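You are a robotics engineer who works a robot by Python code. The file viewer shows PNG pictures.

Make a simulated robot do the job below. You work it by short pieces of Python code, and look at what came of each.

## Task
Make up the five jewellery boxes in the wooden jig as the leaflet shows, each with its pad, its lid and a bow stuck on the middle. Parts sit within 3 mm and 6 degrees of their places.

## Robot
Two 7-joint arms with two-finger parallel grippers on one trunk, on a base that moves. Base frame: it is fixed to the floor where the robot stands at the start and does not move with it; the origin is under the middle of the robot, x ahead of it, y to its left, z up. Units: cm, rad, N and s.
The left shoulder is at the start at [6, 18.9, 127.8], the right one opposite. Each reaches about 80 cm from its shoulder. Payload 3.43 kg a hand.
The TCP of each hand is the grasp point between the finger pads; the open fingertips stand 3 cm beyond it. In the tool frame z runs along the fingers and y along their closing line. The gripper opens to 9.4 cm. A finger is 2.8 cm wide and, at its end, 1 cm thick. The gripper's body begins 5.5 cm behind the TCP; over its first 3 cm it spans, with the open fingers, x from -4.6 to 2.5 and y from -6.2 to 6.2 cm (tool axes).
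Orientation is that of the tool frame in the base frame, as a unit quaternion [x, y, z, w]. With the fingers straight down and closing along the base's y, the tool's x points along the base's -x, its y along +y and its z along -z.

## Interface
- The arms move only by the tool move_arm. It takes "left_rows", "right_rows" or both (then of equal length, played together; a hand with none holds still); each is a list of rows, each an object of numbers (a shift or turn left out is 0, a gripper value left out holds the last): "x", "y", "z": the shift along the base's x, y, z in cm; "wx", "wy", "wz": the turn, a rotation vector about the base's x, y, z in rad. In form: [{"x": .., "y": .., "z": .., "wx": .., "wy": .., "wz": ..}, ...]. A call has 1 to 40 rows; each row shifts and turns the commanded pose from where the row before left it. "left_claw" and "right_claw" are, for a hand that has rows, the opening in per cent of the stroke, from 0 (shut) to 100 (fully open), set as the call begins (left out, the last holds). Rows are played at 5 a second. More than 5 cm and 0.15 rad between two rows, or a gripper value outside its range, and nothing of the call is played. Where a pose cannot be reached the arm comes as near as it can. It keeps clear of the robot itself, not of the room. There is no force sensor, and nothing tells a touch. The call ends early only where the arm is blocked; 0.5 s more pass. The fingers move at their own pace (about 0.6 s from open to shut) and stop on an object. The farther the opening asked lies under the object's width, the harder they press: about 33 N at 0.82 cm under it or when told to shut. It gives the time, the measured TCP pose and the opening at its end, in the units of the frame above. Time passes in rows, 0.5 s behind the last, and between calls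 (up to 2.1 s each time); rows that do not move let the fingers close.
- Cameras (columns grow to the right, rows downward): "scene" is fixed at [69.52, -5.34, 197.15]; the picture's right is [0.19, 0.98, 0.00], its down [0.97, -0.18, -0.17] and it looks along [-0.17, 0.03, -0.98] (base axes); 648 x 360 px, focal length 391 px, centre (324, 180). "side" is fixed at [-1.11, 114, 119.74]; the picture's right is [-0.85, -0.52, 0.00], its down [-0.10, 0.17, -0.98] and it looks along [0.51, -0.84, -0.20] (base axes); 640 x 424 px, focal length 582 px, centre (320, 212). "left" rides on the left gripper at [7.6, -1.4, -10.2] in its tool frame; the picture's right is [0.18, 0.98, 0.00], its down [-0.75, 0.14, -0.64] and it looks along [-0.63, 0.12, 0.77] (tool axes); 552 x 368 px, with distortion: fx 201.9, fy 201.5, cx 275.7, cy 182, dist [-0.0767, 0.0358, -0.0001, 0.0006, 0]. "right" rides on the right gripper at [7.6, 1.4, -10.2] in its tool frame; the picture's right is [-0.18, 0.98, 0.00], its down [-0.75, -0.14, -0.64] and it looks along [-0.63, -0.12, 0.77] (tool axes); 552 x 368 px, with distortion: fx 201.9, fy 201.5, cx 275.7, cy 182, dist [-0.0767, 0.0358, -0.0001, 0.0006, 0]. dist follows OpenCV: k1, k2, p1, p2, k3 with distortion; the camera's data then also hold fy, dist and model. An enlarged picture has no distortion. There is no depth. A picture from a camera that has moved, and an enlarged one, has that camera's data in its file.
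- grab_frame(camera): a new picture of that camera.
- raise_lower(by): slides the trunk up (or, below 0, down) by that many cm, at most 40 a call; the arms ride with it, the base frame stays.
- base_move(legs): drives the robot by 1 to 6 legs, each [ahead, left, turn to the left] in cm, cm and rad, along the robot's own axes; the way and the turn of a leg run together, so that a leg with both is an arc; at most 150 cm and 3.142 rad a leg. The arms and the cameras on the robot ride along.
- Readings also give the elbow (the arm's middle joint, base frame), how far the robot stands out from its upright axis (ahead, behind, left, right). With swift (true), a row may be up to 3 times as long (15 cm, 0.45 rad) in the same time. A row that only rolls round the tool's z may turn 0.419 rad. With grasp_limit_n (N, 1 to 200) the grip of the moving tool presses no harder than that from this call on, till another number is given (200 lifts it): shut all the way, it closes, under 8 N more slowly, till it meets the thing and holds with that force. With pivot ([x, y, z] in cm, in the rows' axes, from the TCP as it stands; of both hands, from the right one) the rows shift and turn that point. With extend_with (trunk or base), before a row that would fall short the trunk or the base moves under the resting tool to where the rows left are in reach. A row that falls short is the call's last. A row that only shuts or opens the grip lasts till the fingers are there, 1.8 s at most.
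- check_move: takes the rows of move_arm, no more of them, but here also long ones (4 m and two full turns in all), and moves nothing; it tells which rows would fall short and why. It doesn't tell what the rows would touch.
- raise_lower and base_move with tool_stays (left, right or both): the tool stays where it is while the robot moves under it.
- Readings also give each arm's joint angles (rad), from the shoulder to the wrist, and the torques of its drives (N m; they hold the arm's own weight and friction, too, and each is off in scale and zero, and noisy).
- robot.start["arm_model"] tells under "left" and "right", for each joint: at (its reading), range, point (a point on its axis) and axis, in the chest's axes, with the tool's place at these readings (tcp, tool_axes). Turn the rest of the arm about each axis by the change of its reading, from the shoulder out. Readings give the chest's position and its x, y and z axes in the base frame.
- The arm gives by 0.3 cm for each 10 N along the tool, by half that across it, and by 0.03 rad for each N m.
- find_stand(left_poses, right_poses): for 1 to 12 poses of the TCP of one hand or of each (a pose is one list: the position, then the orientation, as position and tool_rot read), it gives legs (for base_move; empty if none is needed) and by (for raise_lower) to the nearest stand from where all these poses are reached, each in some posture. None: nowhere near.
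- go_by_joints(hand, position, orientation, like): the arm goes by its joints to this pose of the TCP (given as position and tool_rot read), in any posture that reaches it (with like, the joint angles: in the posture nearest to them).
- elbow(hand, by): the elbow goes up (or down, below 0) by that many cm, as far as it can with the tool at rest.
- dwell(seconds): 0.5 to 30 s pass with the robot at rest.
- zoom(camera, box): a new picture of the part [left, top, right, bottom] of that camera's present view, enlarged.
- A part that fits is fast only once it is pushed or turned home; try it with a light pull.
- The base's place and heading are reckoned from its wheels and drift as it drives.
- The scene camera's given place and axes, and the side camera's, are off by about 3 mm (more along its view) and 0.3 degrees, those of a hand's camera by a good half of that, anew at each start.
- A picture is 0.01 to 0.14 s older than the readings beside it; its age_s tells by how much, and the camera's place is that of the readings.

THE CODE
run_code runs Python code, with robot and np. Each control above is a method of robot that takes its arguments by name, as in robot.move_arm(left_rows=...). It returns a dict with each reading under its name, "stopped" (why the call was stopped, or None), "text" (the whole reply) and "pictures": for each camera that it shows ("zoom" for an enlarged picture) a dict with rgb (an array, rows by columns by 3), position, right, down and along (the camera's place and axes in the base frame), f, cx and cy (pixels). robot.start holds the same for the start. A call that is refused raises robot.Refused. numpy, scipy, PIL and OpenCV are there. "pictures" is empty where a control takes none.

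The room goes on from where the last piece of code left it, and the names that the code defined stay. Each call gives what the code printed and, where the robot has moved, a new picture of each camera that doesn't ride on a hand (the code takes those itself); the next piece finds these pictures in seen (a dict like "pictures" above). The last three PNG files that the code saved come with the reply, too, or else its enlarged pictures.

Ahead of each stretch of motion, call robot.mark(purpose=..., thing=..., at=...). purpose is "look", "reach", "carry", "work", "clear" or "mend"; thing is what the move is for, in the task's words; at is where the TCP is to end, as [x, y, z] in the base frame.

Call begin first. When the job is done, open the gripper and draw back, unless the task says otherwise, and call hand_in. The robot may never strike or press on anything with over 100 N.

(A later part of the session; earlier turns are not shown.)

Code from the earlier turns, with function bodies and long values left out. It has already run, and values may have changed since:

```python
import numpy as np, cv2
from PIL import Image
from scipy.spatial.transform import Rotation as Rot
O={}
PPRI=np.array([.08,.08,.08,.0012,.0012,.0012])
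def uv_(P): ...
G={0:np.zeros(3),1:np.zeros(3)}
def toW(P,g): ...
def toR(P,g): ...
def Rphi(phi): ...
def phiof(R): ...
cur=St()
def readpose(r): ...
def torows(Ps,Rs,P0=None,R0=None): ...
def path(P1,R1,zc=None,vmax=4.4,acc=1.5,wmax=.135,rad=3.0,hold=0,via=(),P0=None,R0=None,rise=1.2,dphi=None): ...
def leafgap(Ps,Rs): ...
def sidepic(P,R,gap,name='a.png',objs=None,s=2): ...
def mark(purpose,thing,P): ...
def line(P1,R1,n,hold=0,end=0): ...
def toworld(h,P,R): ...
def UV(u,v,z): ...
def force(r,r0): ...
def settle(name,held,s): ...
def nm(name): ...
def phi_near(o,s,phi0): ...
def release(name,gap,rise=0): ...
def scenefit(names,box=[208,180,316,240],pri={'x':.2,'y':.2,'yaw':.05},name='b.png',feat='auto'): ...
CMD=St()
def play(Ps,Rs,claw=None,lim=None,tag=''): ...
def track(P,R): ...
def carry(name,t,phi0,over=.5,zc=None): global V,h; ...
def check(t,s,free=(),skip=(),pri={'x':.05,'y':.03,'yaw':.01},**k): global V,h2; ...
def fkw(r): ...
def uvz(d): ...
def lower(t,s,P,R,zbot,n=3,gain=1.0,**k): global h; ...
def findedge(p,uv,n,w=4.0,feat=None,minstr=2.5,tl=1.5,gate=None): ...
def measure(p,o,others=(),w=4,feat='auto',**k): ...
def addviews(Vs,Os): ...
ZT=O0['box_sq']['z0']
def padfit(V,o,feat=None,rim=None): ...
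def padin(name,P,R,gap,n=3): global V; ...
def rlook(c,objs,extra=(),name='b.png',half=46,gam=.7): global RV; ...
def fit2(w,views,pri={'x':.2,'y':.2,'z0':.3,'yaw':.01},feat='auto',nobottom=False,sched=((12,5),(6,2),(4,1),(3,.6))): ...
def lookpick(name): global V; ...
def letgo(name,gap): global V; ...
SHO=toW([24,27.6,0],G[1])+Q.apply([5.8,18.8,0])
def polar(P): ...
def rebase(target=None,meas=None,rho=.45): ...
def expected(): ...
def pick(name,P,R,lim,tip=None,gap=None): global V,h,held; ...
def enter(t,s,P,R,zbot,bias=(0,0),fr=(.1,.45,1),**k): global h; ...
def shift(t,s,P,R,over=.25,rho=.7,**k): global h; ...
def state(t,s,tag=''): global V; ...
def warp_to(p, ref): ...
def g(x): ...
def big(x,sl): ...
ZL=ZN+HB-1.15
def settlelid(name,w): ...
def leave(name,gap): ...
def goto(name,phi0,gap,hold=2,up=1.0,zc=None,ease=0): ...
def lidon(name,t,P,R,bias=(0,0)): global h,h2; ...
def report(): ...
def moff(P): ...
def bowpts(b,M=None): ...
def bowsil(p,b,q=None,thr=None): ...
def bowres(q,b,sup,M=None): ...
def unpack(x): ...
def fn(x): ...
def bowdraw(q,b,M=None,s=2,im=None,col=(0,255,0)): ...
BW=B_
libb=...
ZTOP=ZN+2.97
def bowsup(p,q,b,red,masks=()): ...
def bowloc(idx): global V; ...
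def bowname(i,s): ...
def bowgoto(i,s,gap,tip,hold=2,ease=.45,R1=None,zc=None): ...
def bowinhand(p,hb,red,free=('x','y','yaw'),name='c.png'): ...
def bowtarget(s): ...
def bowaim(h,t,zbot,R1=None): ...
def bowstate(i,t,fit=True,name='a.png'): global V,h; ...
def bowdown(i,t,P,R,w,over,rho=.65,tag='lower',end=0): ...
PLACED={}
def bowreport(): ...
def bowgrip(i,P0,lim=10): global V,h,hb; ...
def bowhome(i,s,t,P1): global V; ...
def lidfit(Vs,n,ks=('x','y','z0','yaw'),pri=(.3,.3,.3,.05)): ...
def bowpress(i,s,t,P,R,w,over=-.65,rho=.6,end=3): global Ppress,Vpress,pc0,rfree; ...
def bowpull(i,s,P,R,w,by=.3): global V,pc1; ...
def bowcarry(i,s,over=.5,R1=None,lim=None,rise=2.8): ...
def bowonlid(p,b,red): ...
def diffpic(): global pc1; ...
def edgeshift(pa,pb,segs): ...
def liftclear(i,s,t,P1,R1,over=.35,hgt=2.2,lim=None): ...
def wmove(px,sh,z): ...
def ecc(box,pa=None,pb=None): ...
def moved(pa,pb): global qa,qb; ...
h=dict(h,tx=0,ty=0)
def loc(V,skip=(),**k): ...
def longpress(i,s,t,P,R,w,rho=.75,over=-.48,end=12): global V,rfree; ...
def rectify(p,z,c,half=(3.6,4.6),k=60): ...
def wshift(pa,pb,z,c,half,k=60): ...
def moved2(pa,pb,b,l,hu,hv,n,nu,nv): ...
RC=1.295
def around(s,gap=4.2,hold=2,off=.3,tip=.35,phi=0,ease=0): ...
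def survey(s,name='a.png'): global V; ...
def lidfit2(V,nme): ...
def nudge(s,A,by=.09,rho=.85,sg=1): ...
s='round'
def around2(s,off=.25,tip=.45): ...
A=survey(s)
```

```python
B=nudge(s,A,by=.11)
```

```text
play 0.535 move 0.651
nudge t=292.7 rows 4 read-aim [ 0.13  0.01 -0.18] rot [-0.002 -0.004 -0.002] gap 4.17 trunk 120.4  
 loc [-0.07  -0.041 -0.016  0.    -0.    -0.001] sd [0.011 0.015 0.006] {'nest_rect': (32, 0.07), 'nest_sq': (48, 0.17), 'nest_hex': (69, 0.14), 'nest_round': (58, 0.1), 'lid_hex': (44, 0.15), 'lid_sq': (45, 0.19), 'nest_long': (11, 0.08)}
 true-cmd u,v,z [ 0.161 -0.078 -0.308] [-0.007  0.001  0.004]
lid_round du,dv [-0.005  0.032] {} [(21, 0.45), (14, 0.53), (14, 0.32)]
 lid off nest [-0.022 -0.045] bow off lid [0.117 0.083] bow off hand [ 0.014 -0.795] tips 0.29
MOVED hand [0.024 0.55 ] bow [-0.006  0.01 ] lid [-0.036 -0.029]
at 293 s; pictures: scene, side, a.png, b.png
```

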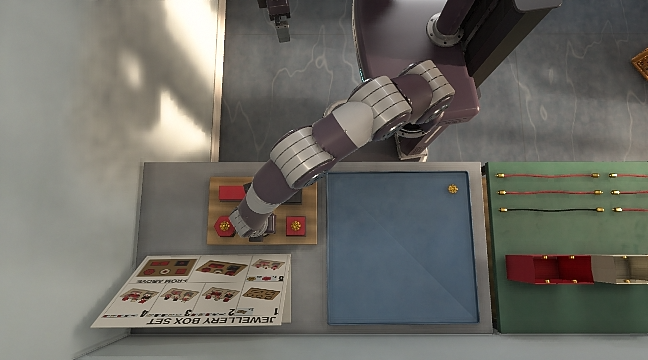

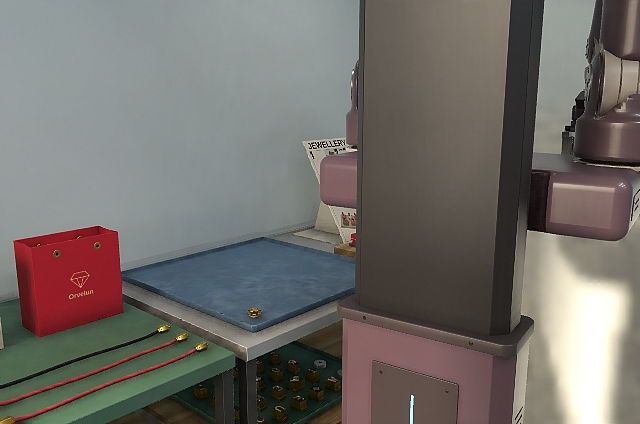

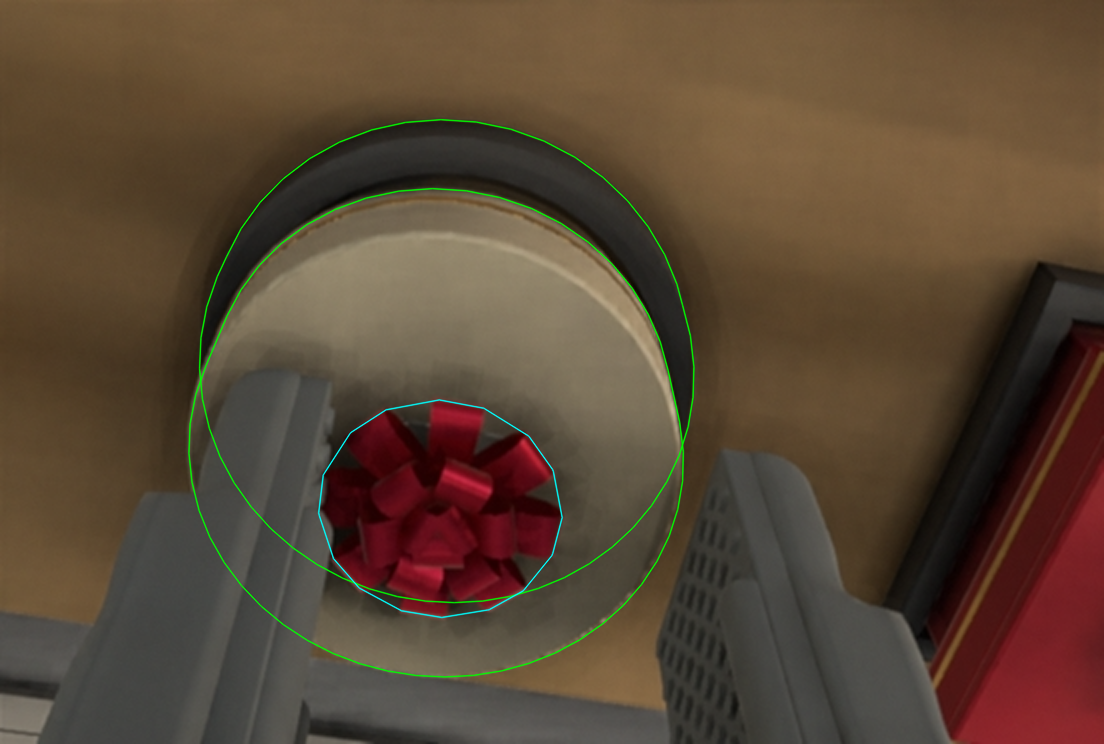

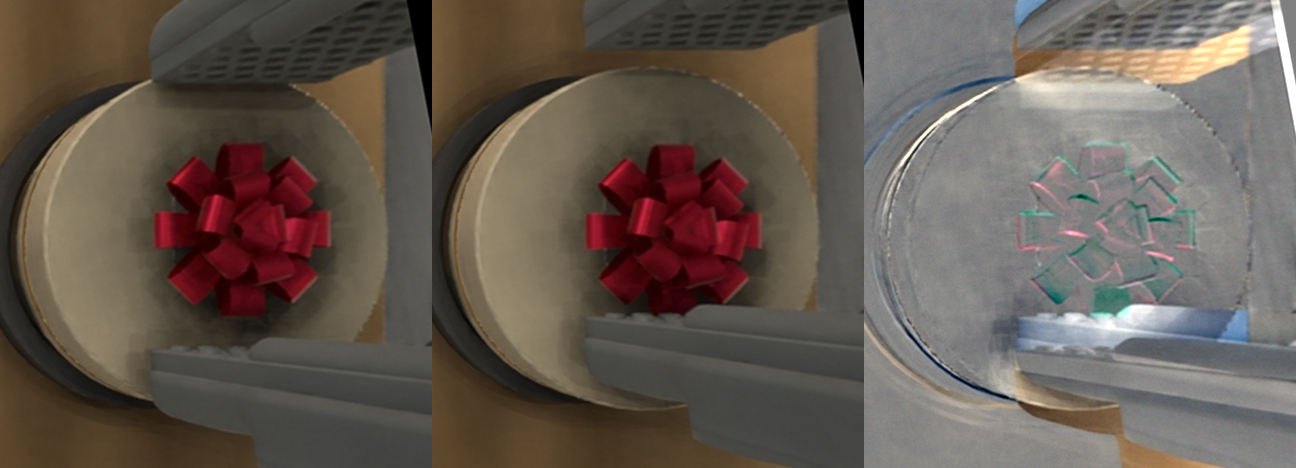

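```python
A=B;B=nudge(s,A,by=.09,rho=1)
```

```text
play -0.005 move 0.085
nudge t=293.2 rows 1 read-aim [ 0.15  0.   -0.05] rot [-0.003 -0.003 -0.002] gap 4.17 trunk 120.4  
 loc [-0.166 -0.032 -0.044 -0.     0.    -0.002] sd [0.011 0.016 0.006] {'nest_rect': (32, 0.09), 'nest_sq': (49, 0.14), 'nest_hex': (67, 0.14), 'nest_round': (55, 0.11), 'lid_hex': (45, 0.15), 'lid_sq': (45, 0.14), 'nest_long': (11, 0.12)}
 true-cmd u,v,z [ 0.132 -0.051 -0.244] [-0.008 -0.     0.003]
lid_round du,dv [0.027 0.113] {} [(21, 0.17), (14, 0.31), (13, 0.22)]
 lid off nest [0.004 0.067] bow off lid [0.101 0.076] bow off hand [ 0.055 -0.801] tips 0.36
MOVED hand [-0.03   0.111] bow [0.011 0.106] lid [0.027 0.113]
at 293 s; pictures: scene, side, a.png, b.png
```

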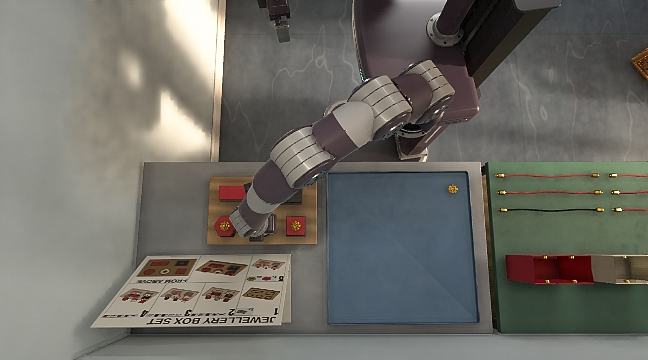

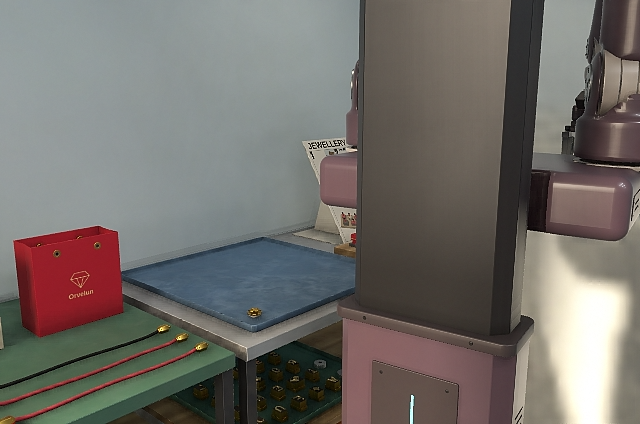

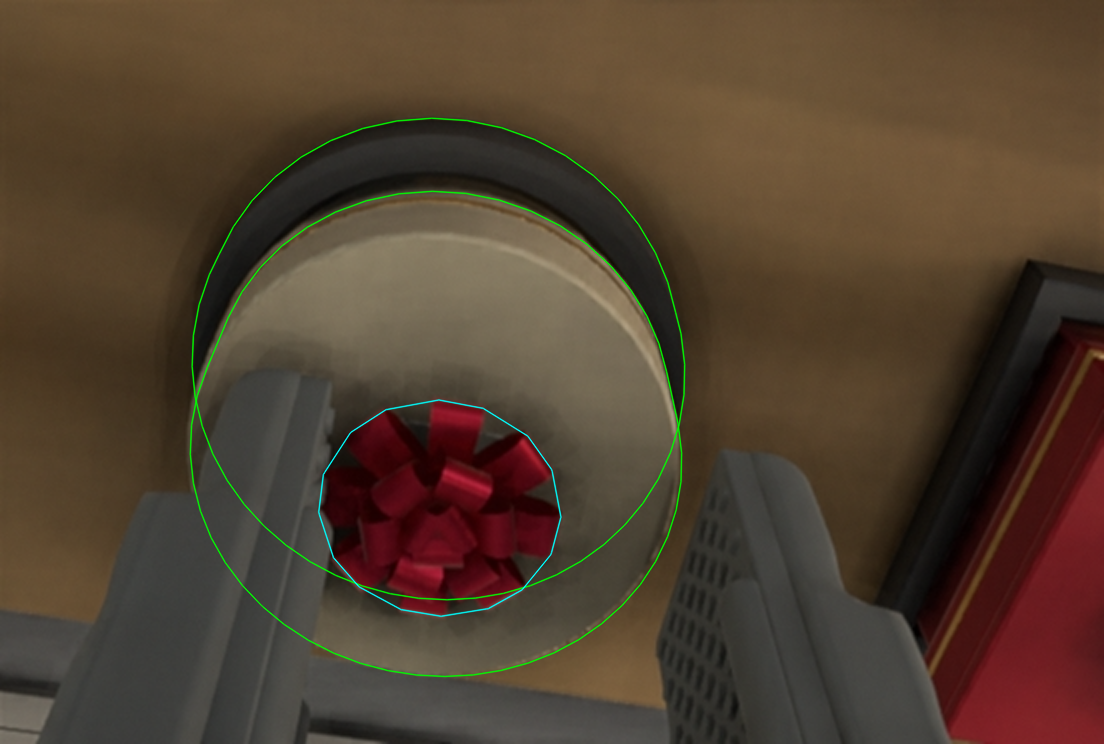

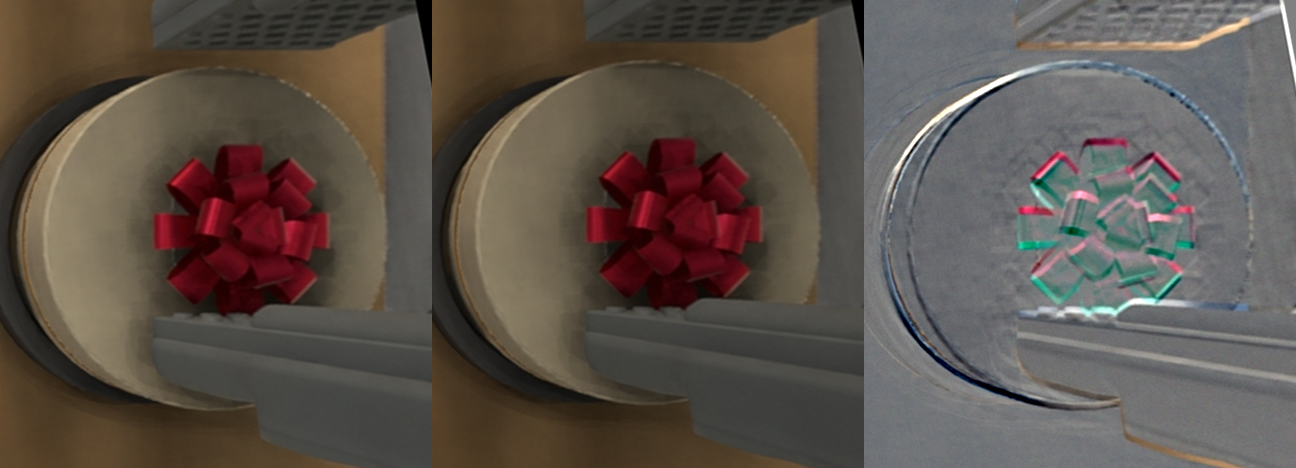

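```python
s='hex';around2(s);A=survey(s)
```

```text
leaflet gap 4.476771526277744
around hex t=295.5 rows 9 read-aim [ 0.1  -0.08 -0.19] rot [-0.002 -0.004 -0.002] gap 4.17 trunk 120.5  
 loc [-0.103 -0.094  0.103  0.    -0.    -0.001] sd [0.012 0.013 0.009] {'nest_long': (24, 0.14), 'nest_hex': (87, 0.08), 'nest_round': (49, 0.17), 'lid_round': (46, 0.17), 'nest_rect': (24, 0.2), 'nest_sq': (31, 0.1), 'lid_long': (10, 0.41), 'lid_sq': (24, 0.79)}
 true-cmd u,v,z [ 0.152 -0.076 -0.238] [-0.007 -0.002  0.004]
lid_hex du,dv [-0.006  0.025] {'yaw': (-0.002, 0.005)} [(21, 0.1), (10, 0.05), (17, 0.05)]
 lid off nest [ 0.05  -0.085] bow off lid [0.079 0.024] bow off hand [ 0.005 -0.172] tips 0.32
at 295 s; pictures: scene, side, a.png
```

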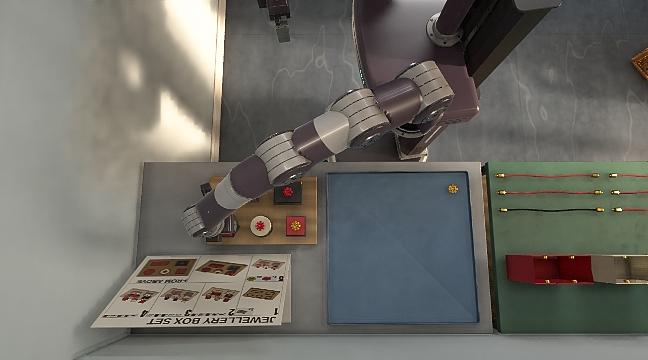

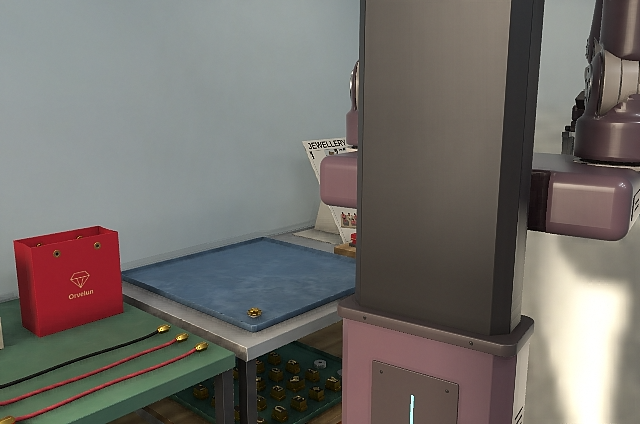

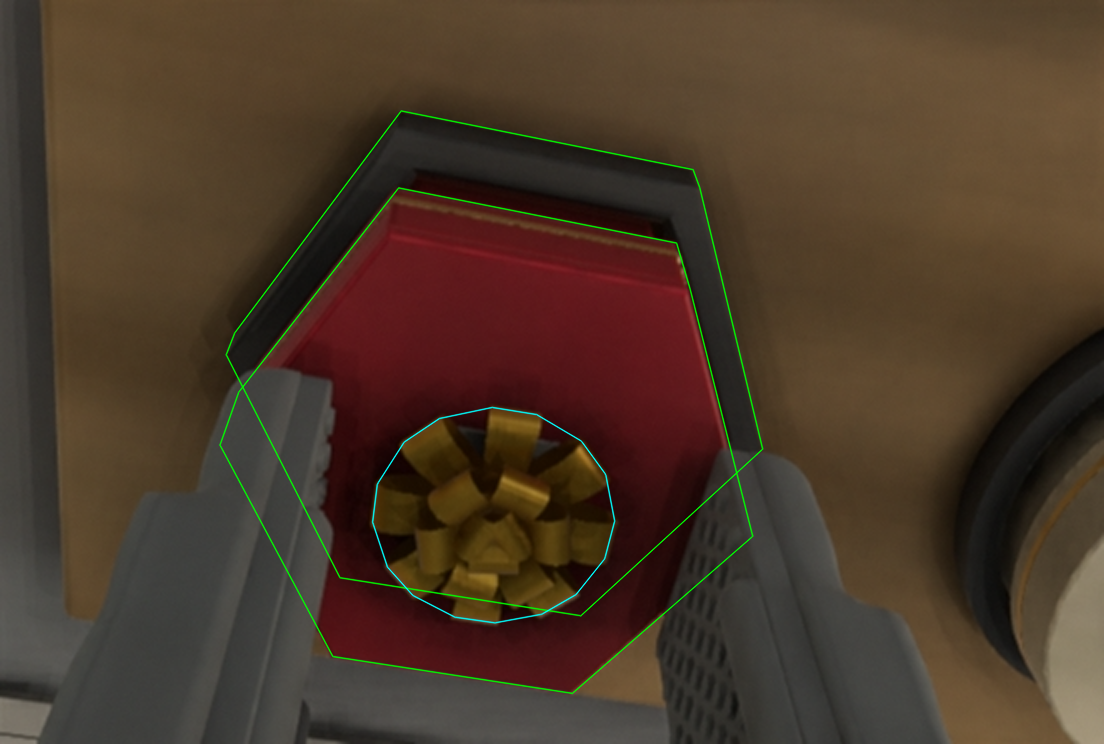

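```python
B=nudge(s,A,by=.12)
```

```text
play 0.618 move 0.730
nudge t=296.5 rows 4 read-aim [ 0.12 -0.09 -0.11] rot [-0.004 -0.003 -0.003] gap 4.17 trunk 120.5  
 loc [-0.043 -0.089 -0.101  0.     0.    -0.001] sd [0.012 0.013 0.009] {'nest_long': (25, 0.15), 'nest_hex': (88, 0.11), 'nest_round': (44, 0.13), 'lid_round': (51, 0.19), 'nest_rect': (25, 0.2), 'nest_sq': (31, 0.12), 'lid_long': (9, 0.42), 'lid_sq': (25, 0.77)}
 true-cmd u,v,z [ 0.186 -0.089 -0.235] [-0.009 -0.003  0.004]
lid_hex du,dv [-0.027  0.085] {'yaw': (0.003, 0.007)} [(20, 0.11), (14, 0.05), (15, 0.16)]
 lid off nest [ 0.029 -0.025] bow off lid [0.08  0.056] bow off hand [-0.049 -0.796] tips 0.32
MOVED hand [0.034 0.717] bow [-0.02   0.092] lid [-0.021  0.06 ]
at 297 s; pictures: scene, side, a.png, b.png
```

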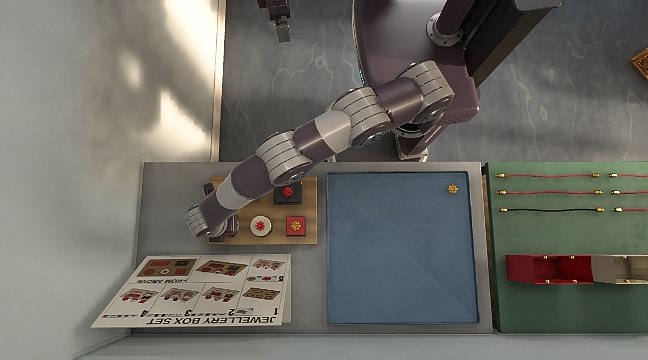

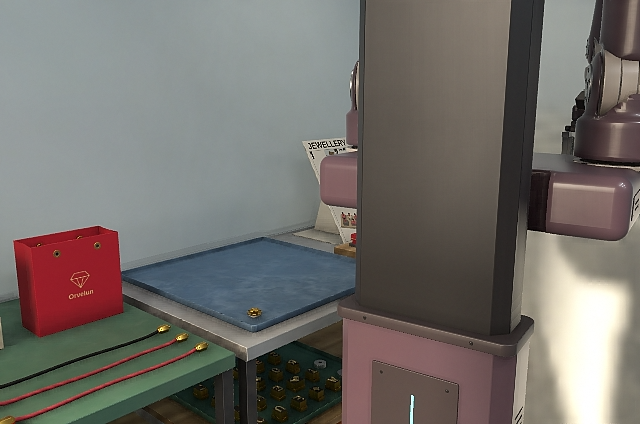

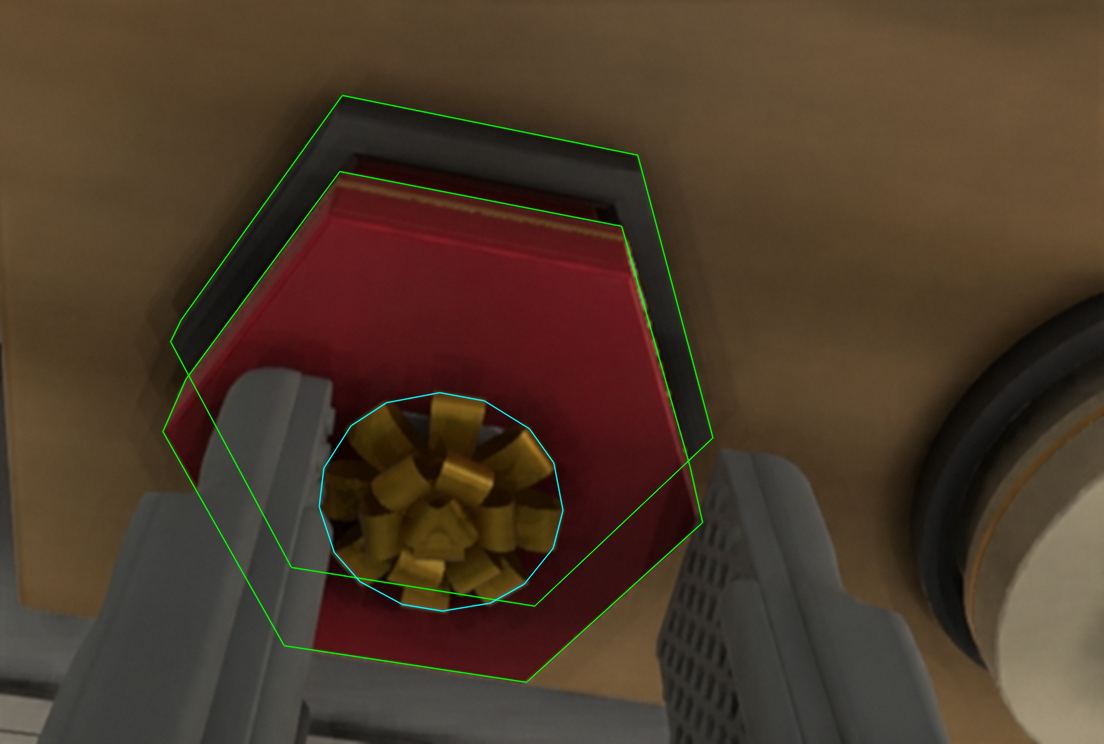

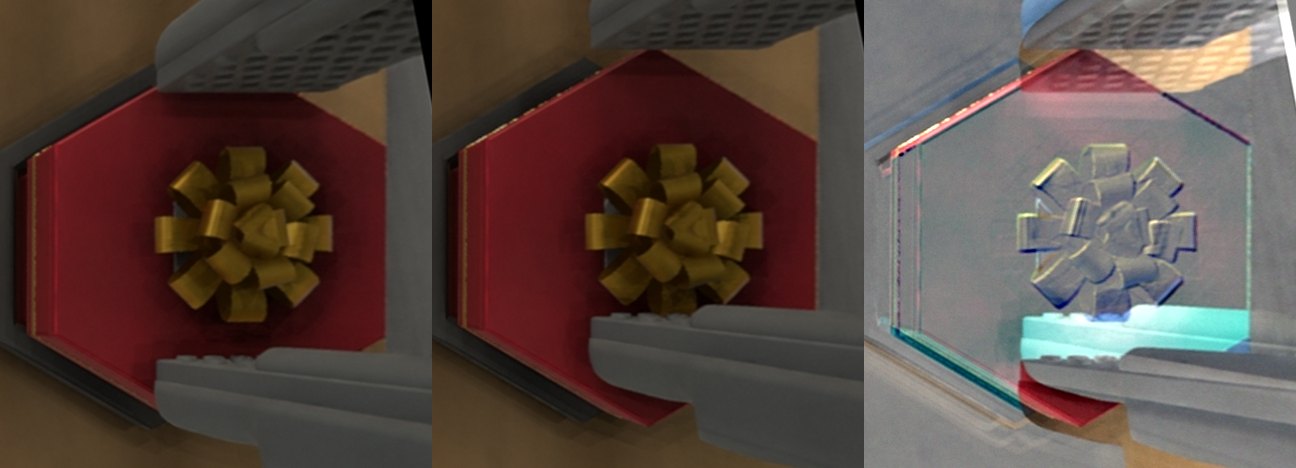

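```python
i=4;s='long';b=BW[4];rebase(b);hd=cur.r['robot x, y, heading'][2]+G[1][2];back=-np.array([np.cos(hd),np.sin(hd),0])
P1=np.array([b['x'],b['y'],ZT+3+3.6])-3.5*back;mark('reach',bowname(i,s),[b['x'],b['y'],ZT+3.4])
P0=cur.P+UV(0,-.5,.3);Ps,Rs=path(P1,Rphi(0),zc=ZTOP+1.35+1.8+3,rad=1.5,rise=2.0,P0=P0);Ps=[P0]+Ps;Rs=[cur.R]+Rs
print('leaflet gap',leafgap(Ps,Rs));c=robot.check_move(left_rows=torows(Ps,Rs))['text'];print(c)
for p_ in Ps[:6]+Ps[-4:]: print(np.round(uv_(p_[:2]),2),round(p_[2]-3-ZTOP,2))
assert 'every row' in c
r=play(Ps,Rs,tag='to bow4');print(r['left_joint angles'],r['left_elbow'],r['stands out']);ps=bowreport()
```

```text
leaflet gap 4.6102790870023505
every row is in reach
[ 63.02 -19.77] 0.75
[ 63.02 -19.77] 1.47
[ 62.86 -18.82] 2.98
[ 62.26 -15.3 ] 3.15
[ 61.54 -11.06] 3.15
[60.82 -6.83] 3.15
[52.89 39.77] 3.14
[52.36 42.88] 1.93
[52.35 42.91] -0.21
[52.35 42.91] -0.92
to bow4 t=301.5 rows 20 read-aim [ 0.01 -0.28 -0.06] rot [-0.    -0.002 -0.004] gap 4.17 trunk 120.4  
[2.203, 0.394, 0.972, 1.965, -0.012, -0.19, -0.771] [61.09, 34.36, 134.62] [37.8, 24.5, 44.4, 26.8]
  lid_long off nest u,v [-0.027 -0.149] yaw 0.13 res 0.09 n 26
  lid_rect off nest u,v [-0.069  0.15 ] yaw 0.09 res 0.04 n 14
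  lid_hex off nest u,v [ 0.027 -0.02 ] yaw -0.30 res 0.11 n 28
  lid_round off nest u,v [-0.021  0.02 ] yaw 0.00 res 0.08 n 26
  lid_sq off nest u,v [-0.006 -0.014] yaw 0.03 res 0.03 n 28
  bow hex off lid [0.01 0.01] off nest [ 0.04 -0.01] yaw 0.2 res 0.006
  bow round off lid [0.05 0.06] off nest [0.03 0.08] yaw -0.6 res 0.007
  bow sq off lid [0.02 0.07] off nest [0.01 0.06] yaw -0.9 res 0.007
  bow rect off lid [-0.03 -0.02] off nest [-0.1   0.13] yaw 1.4 res 0.006
at 302 s; pictures: scene, side, b.png
```

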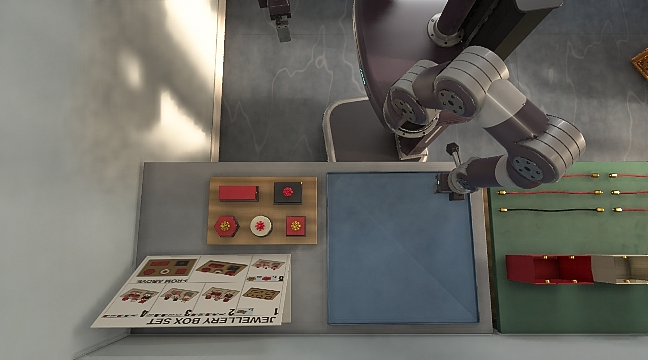

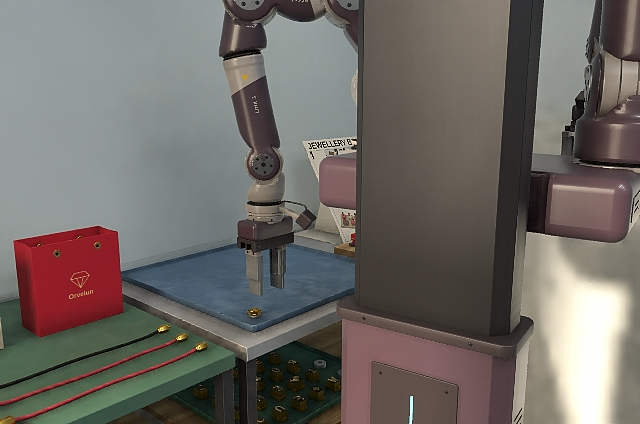

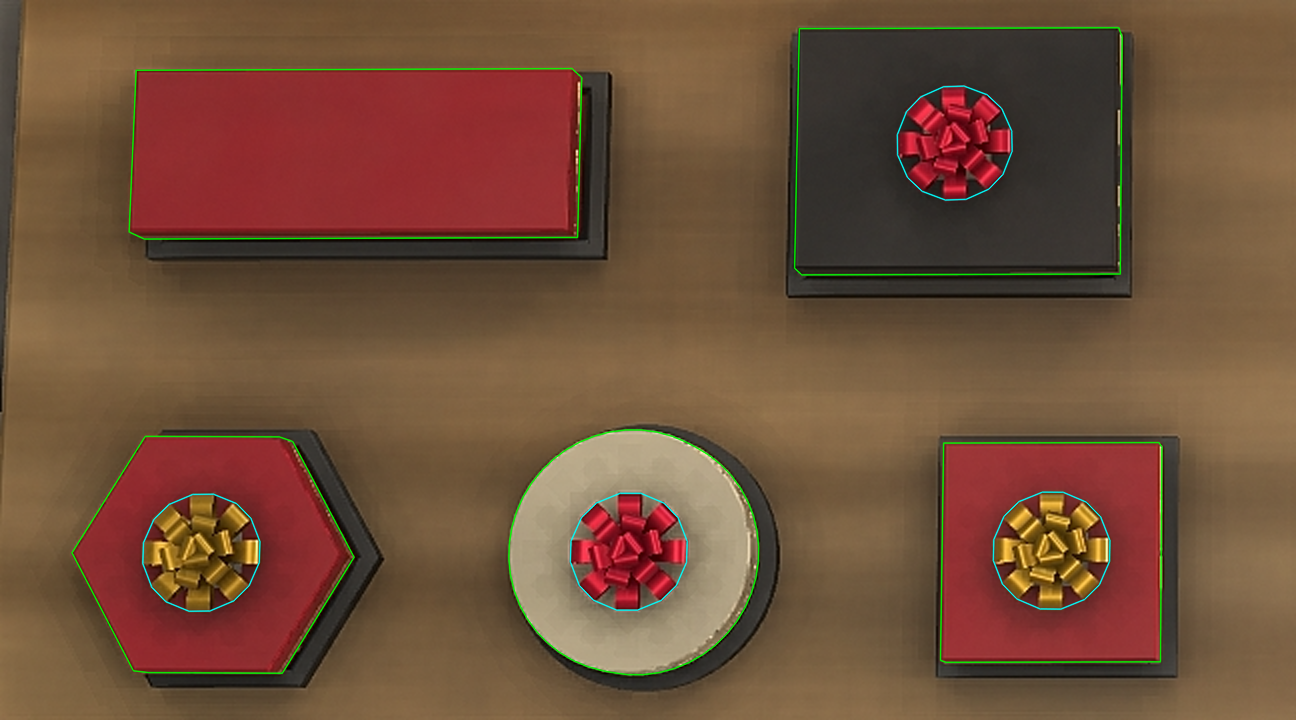

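```python
r0=cur.r;r=robot.base_move(legs=[[-3.7,0,0]]);print(r['text']);print(r['stopped'])
a0,a1=r0['robot x, y, heading'],r['robot x, y, heading'];Q=Rot.from_euler('z',a1[2]-a0[2])
def ride(P): 
    Pr=toR(P,G[1]);Pr=Q.apply(Pr-[a0[0],a0[1],0])+[a1[0],a1[1],0];return toW(Pr,G[1])
CMD.P=ride(CMD.P);CMD.R=Q*CMD.R;cur.P=ride(cur.P);cur.R=Q*cur.R;SHO=ride(np.array(SHO,float));cur.r=r
print('read-aim',readpose(r)[0]-cur.P,'off bow',uv_((readpose(r)[0]-[b['x'],b['y'],0])[:2]))
_PP=list(PPRI);PPRI=np.array(PPRI)*[2,2,1,1,1,1]
P,R=bowloc([4]);sidepic(P,R,r['left_finger_gap'],'c.png')
```

```text
t: 302.9
left_position: [59.98, 36.96, 86.98]
left_tool_rot: [0.089, 0.996, -0.001, 0.001]
left_finger_gap: 4.17
left_joint angles: [2.201, 0.394, 0.972, 1.965, -0.016, -0.192, -0.768]
left_joint torques: [-1.04, -6.27, -4.22, 1.01, -0.11, -0.05, 0.26]
left_elbow: [61.21, 38.08, 134.68]
right_position: [11.6, -0.68, 107.04]
right_tool_rot: [0.717, 0.698, -0.001, 0.0]
right_finger_gap: 9.41
right_joint angles: [-0.257, -0.017, 0.517, 2.077, -0.002, 0.565, 0.258]
right_joint torques: [0.16, -7.02, -6.48, -3.29, -0.04, -0.11, 0.03]
right_elbow: [7.44, 15.85, 148.66]
trunk travel left (down, up): [-77.5, 21.5]
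robot x, y, heading: [24.31, 31.57, -1.598]
stands out: [37.6, 26.5, 44.4, 26.8]
chest position: [24.15, 31.8, 120.3]
chest axes: [[-0.0261, -0.9997, 0.002], [0.9997, -0.0261, -0.0008], [0.0009, 0.002, 1.0]]
None
read-aim [ 0.199  0.114 -0.143] off bow [0.159 0.243]
 loc [-0.031  0.013 -0.126  0.     0.     0.   ] [(4, 72, 0.01, 0.009)]
 true-cmd u,v,z [ 0.063  0.191 -0.144] [-0.009 -0.001  0.005]
 at-aim [-0.039  0.089 -0.034]
at 303 s; pictures: scene, side, a.png, c.png
```

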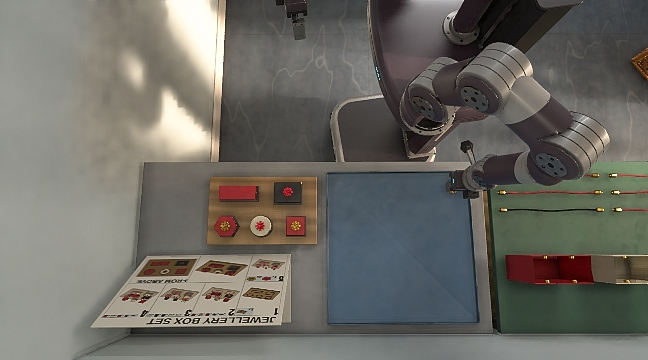

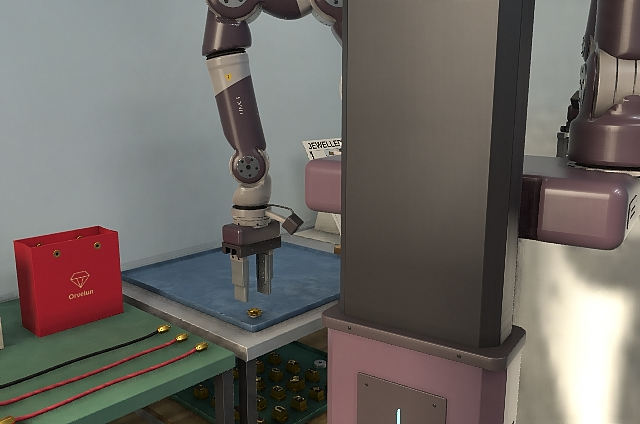

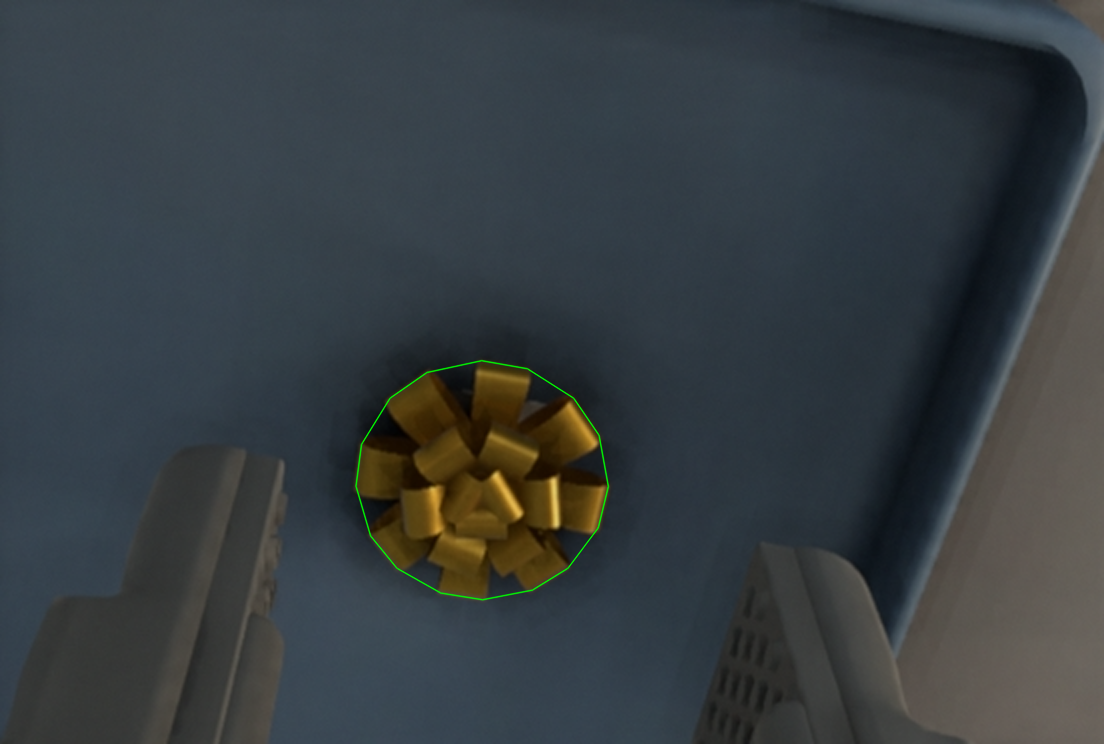

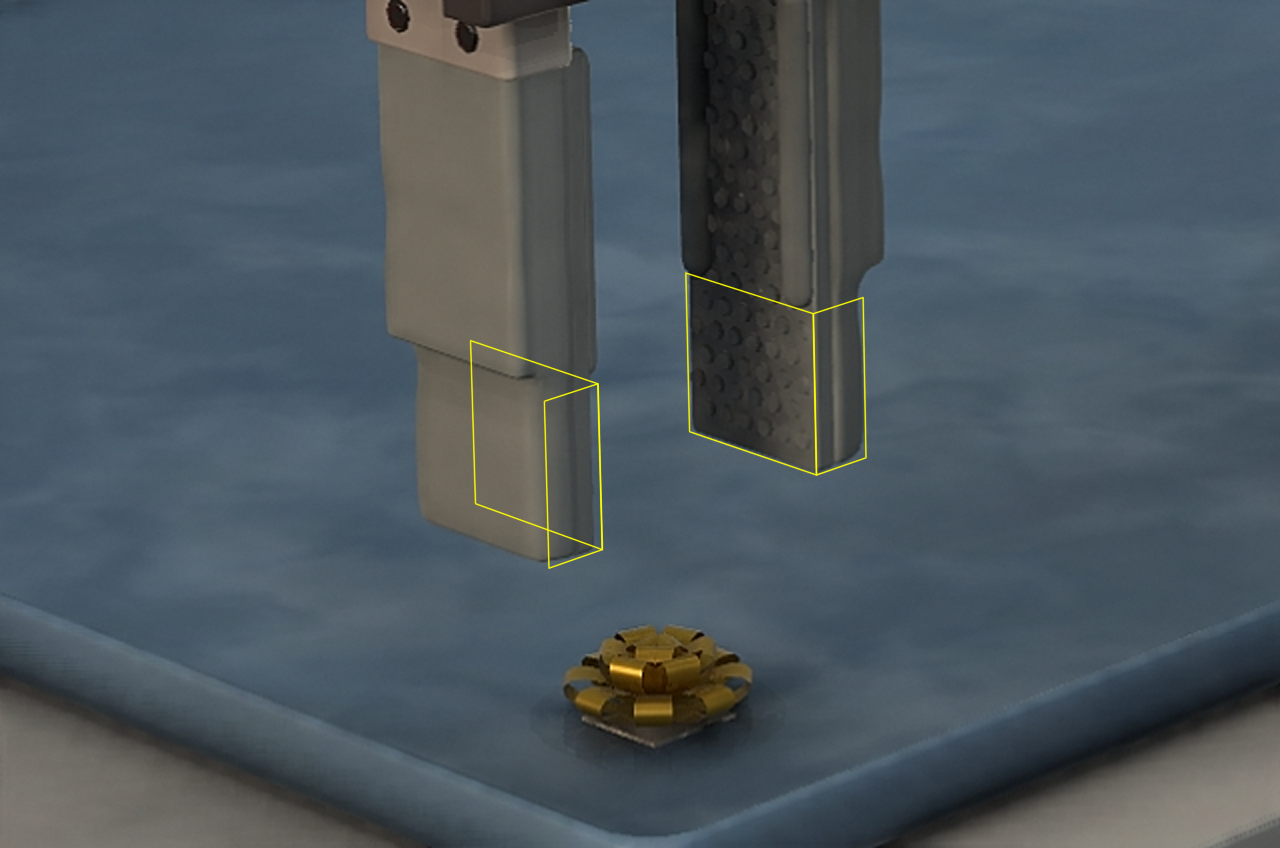

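```python
rebase(meas=P,rho=.7);mark('reach',bowname(i,s),[b['x'],b['y'],ZT+3.42])
Ps,Rs=line(np.array([b['x'],b['y'],ZT+.45+3]),Rphi(0),4);c=robot.check_move(left_rows=torows(Ps,Rs))['text'];assert 'every row' in c,c
play(Ps,Rs,tag='down');P,R=bowloc([4]);print('tips',P[2]-3-ZT)
assert .2<P[2]-3-ZT<.6
P,R=bowgrip(i,P,lim=16)
_bt=bowtarget
def bowtarget(s):
    l,n=O['lid_'+s],O['nest_'+s];c=np.array([.8*l['x']+.2*n['x'],.8*l['y']+.2*n['y'],0])+UV(.06,0,0)
    return dict(shape='round',x=c[0],y=c[1],z0=ZL,h=ZTOP-ZL,yaw=BW[2]['yaw'])
R1=Rphi(0);a=(toworld(h,np.zeros(3),R1)['yaw']-BW[2]['yaw']+np.pi/8)%(np.pi/4)-np.pi/8;R1=Rot.from_euler('z',-a)*R1
t,P,R,w=bowcarry(i,s,over=.55,R1=R1)
```

```text
down t=304.0 rows 4 read-aim [ 0.19 -0.26 -0.17] rot [-0.002  0.    -0.004] gap 4.17 trunk 120.4  
 loc [-0.093 -0.159 -0.14   0.    -0.    -0.   ] [(4, 61, 0.01, 0.008)]
 true-cmd u,v,z [ 0.137 -0.022 -0.134] [-0.011 -0.     0.003]
 at-aim [ 0.019 -0.194 -0.   ]
tips 0.449736206927966
grip t=305.0 rows 1 read-aim [ 0.1  -0.15 -0.18] rot [-0.004  0.002 -0.004] gap 2.49 trunk 120.4  
 z read 83.991 before 83.973
 guess {'x': -0.184, 'y': 0.091, 'z0': -3.473, 'yaw': 0.007, 'tx': 0.005, 'ty': -0.002}
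 bow in hand {'x': 0.052, 'y': 0.009, 'z0': -3.473, 'yaw': 0.023} n 42 res 0.011 0.008
 leaflet gap 13.1
carry bow4 t=310.0 rows 20 read-aim [-0.13  0.03 -0.17] rot [ 0.     0.    -0.003] gap 2.50 trunk 120.3  
 loc [-0.187 -0.031  0.001  0.     0.001 -0.   ] sd [0.015 0.015 0.009] {'nest_long': (38, 0.08), 'nest_rect': (47, 0.12), 'nest_sq': (31, 0.09), 'nest_hex': (4, 0.09), 'lid_long': (53, 0.19)}
 true-cmd u,v,z [-0.021 -0.022 -0.338] [-0.005 -0.002  0.005]
 bow in hand {'x': 0.093, 'y': -0.02, 'z0': -3.473, 'yaw': 0.042} n 39 res -0.139 0.138
 ERR du -0.075 dv -0.022 yaw 1.1 deg tilt 0.006 -0.003 underside 0.32 over the lid
at 310 s; pictures: scene, side, c.png, a.png
```

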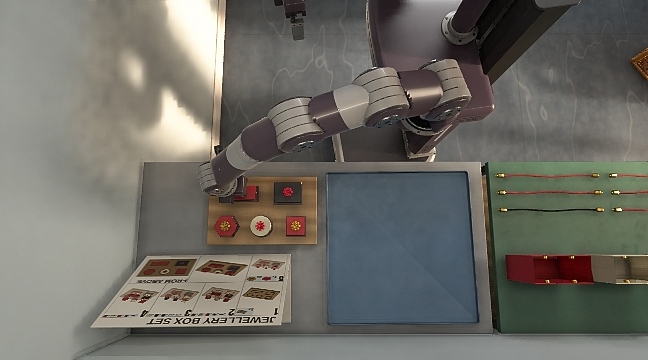

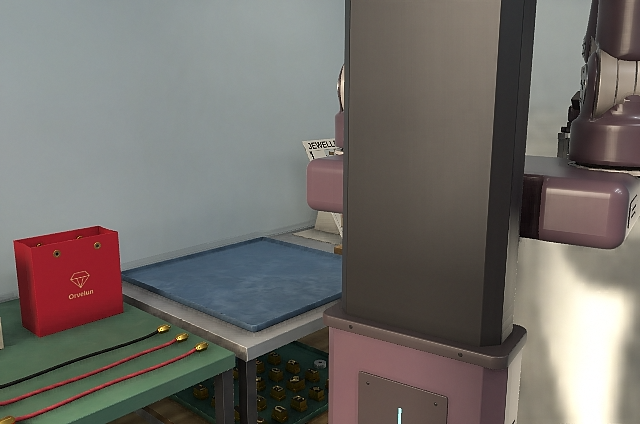

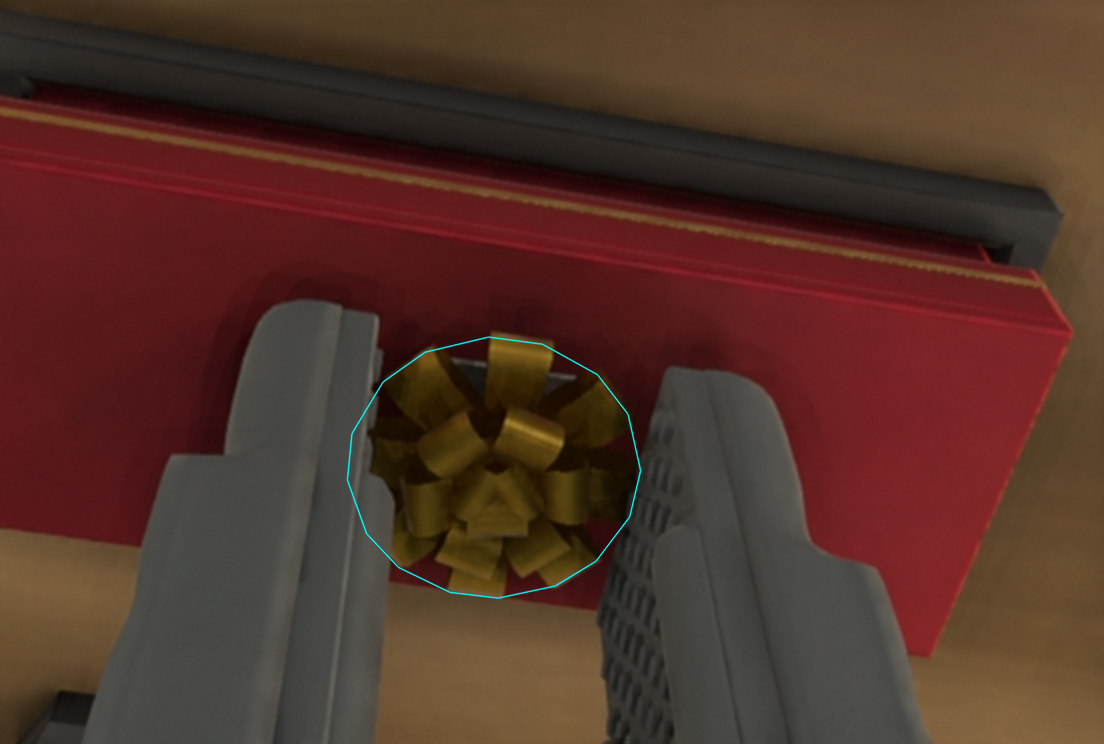

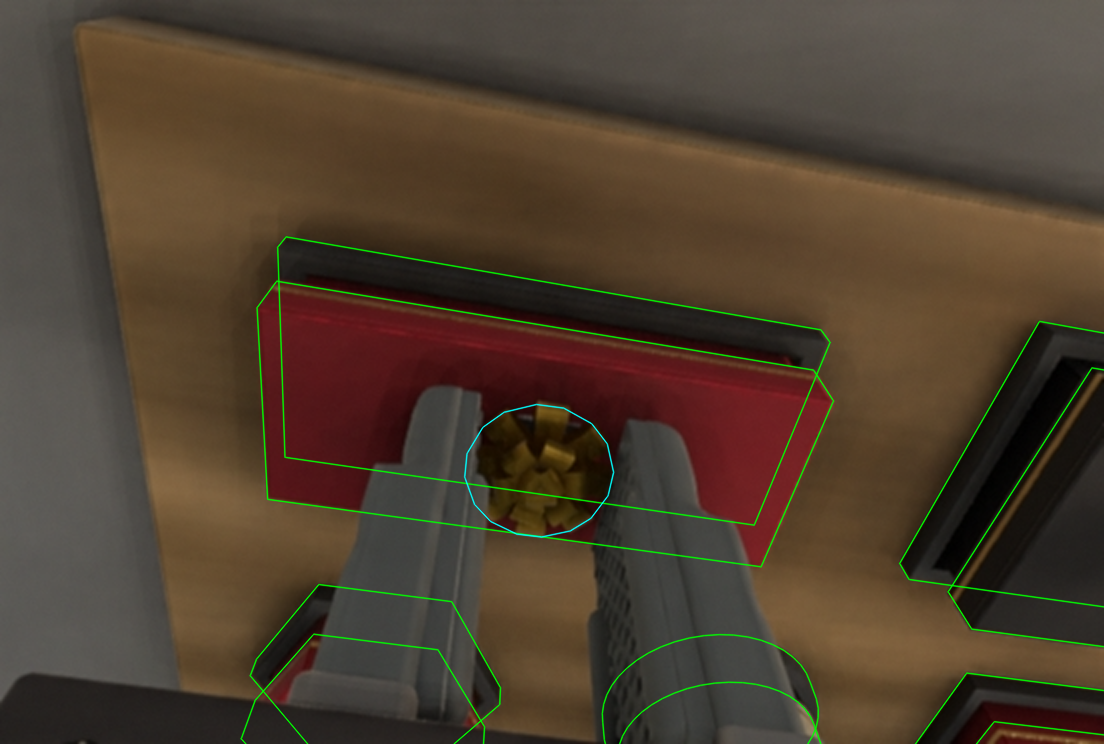

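```python
exec(libb[libb.index('def bowsup'):libb.index('def bowloc')].replace("else im[...,1]-im[...,2]-21","else np.minimum(im[...,1]-im[...,2]-21,(.42*im[...,1]+7-im[...,2])*2)"))
h.update(x=.052,y=.009,yaw=.023);P,R,w=bowstate(i,t,fit=False)
P,R,w,F=longpress(i,s,t,P,R,w,rho=.6,over=-.52,end=4)
d=P[2]-cur.P[2];print('compress',d);assert F[2]<-5
mark('clear',bowname(i,s),P)
r=play([cur.P+[0,0,d*.4],cur.P+[0,0,d*.6],cur.P+[0,0,d*.6]],[cur.R]*3,claw=3.3,tag='open')
PLACED[s]=(i,dict(x=w['x'],y=w['y'],yaw=BW[2]['yaw'],z0=ZTOP));A=survey(s)
```

```text
loc [-0.186 -0.032 -0.001  0.     0.001 -0.   ] sd [0.015 0.015 0.009] {'nest_long': (38, 0.1), 'nest_rect': (47, 0.1), 'nest_sq': (31, 0.04), 'nest_hex': (4, 0.15), 'lid_long': (53, 0.21)}
 true-cmd u,v,z [-0.023 -0.022 -0.336] [-0.005 -0.002  0.005]
 bow in hand {'x': 0.059, 'y': -0.016, 'z0': -3.473, 'yaw': 0.02} n 42 res 0.009 0.009
 ERR du -0.117 dv 0.007 yaw 0.1 deg tilt 0.006 -0.003 underside 0.32 over the lid
press t=311.7 rows 8 read-aim [0.2  0.12 0.58] rot [-0.002 -0.002 -0.004] gap 2.50 trunk 120.3  
 dtau [-1.    2.99  2.39  1.13  0.12 -0.29  0.  ] push u,v,z [-1.6 -1.2 -6.5]
 loc [-0.079 -0.02   0.154  0.     0.     0.001] sd [0.014 0.014 0.008] {'nest_long': (38, 0.05), 'nest_rect': (46, 0.1), 'nest_sq': (30, 0.06), 'nest_hex': (3, 0.06), 'lid_long': (55, 0.15)}
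 true-cmd u,v,z [0.032 0.008 0.182] [-0.006 -0.002  0.005]
 bow in hand {'x': 0.061, 'y': -0.001, 'z0': -3.473, 'yaw': 0.013} n 37 res 0.005 0.008
 ERR du 0.010 dv 0.029 yaw 0.1 deg tilt 0.005 -0.004 underside -0.00 over the lid
compress 0.5182675639361776
open t=312.5 rows 3 read-aim [0.17 0.16 0.23] rot [-0.002 -0.002 -0.004] gap 3.28 trunk 120.3  
 loc [-0.023 -0.036 -0.051 -0.     0.     0.   ] sd [0.019 0.016 0.01 ] {'nest_long': (38, 0.07), 'nest_rect': (47, 0.06), 'nest_sq': (30, 0.06), 'nest_hex': (17, 0.05)}
 true-cmd u,v,z [ 0.029  0.174 -0.08 ] [-0.007 -0.001  0.004]
lid_long du,dv [-0.018  0.007] {'yaw': (0.0, 0.003)} [(26, 0.24), (15, 0.21), (8, 0.62)]
 lid off nest [-0.044 -0.142] bow off lid [0.114 0.071] bow off hand [ 0.079 -0.135] tips 0.52
at 313 s; pictures: scene, side, c.png, a.png
```

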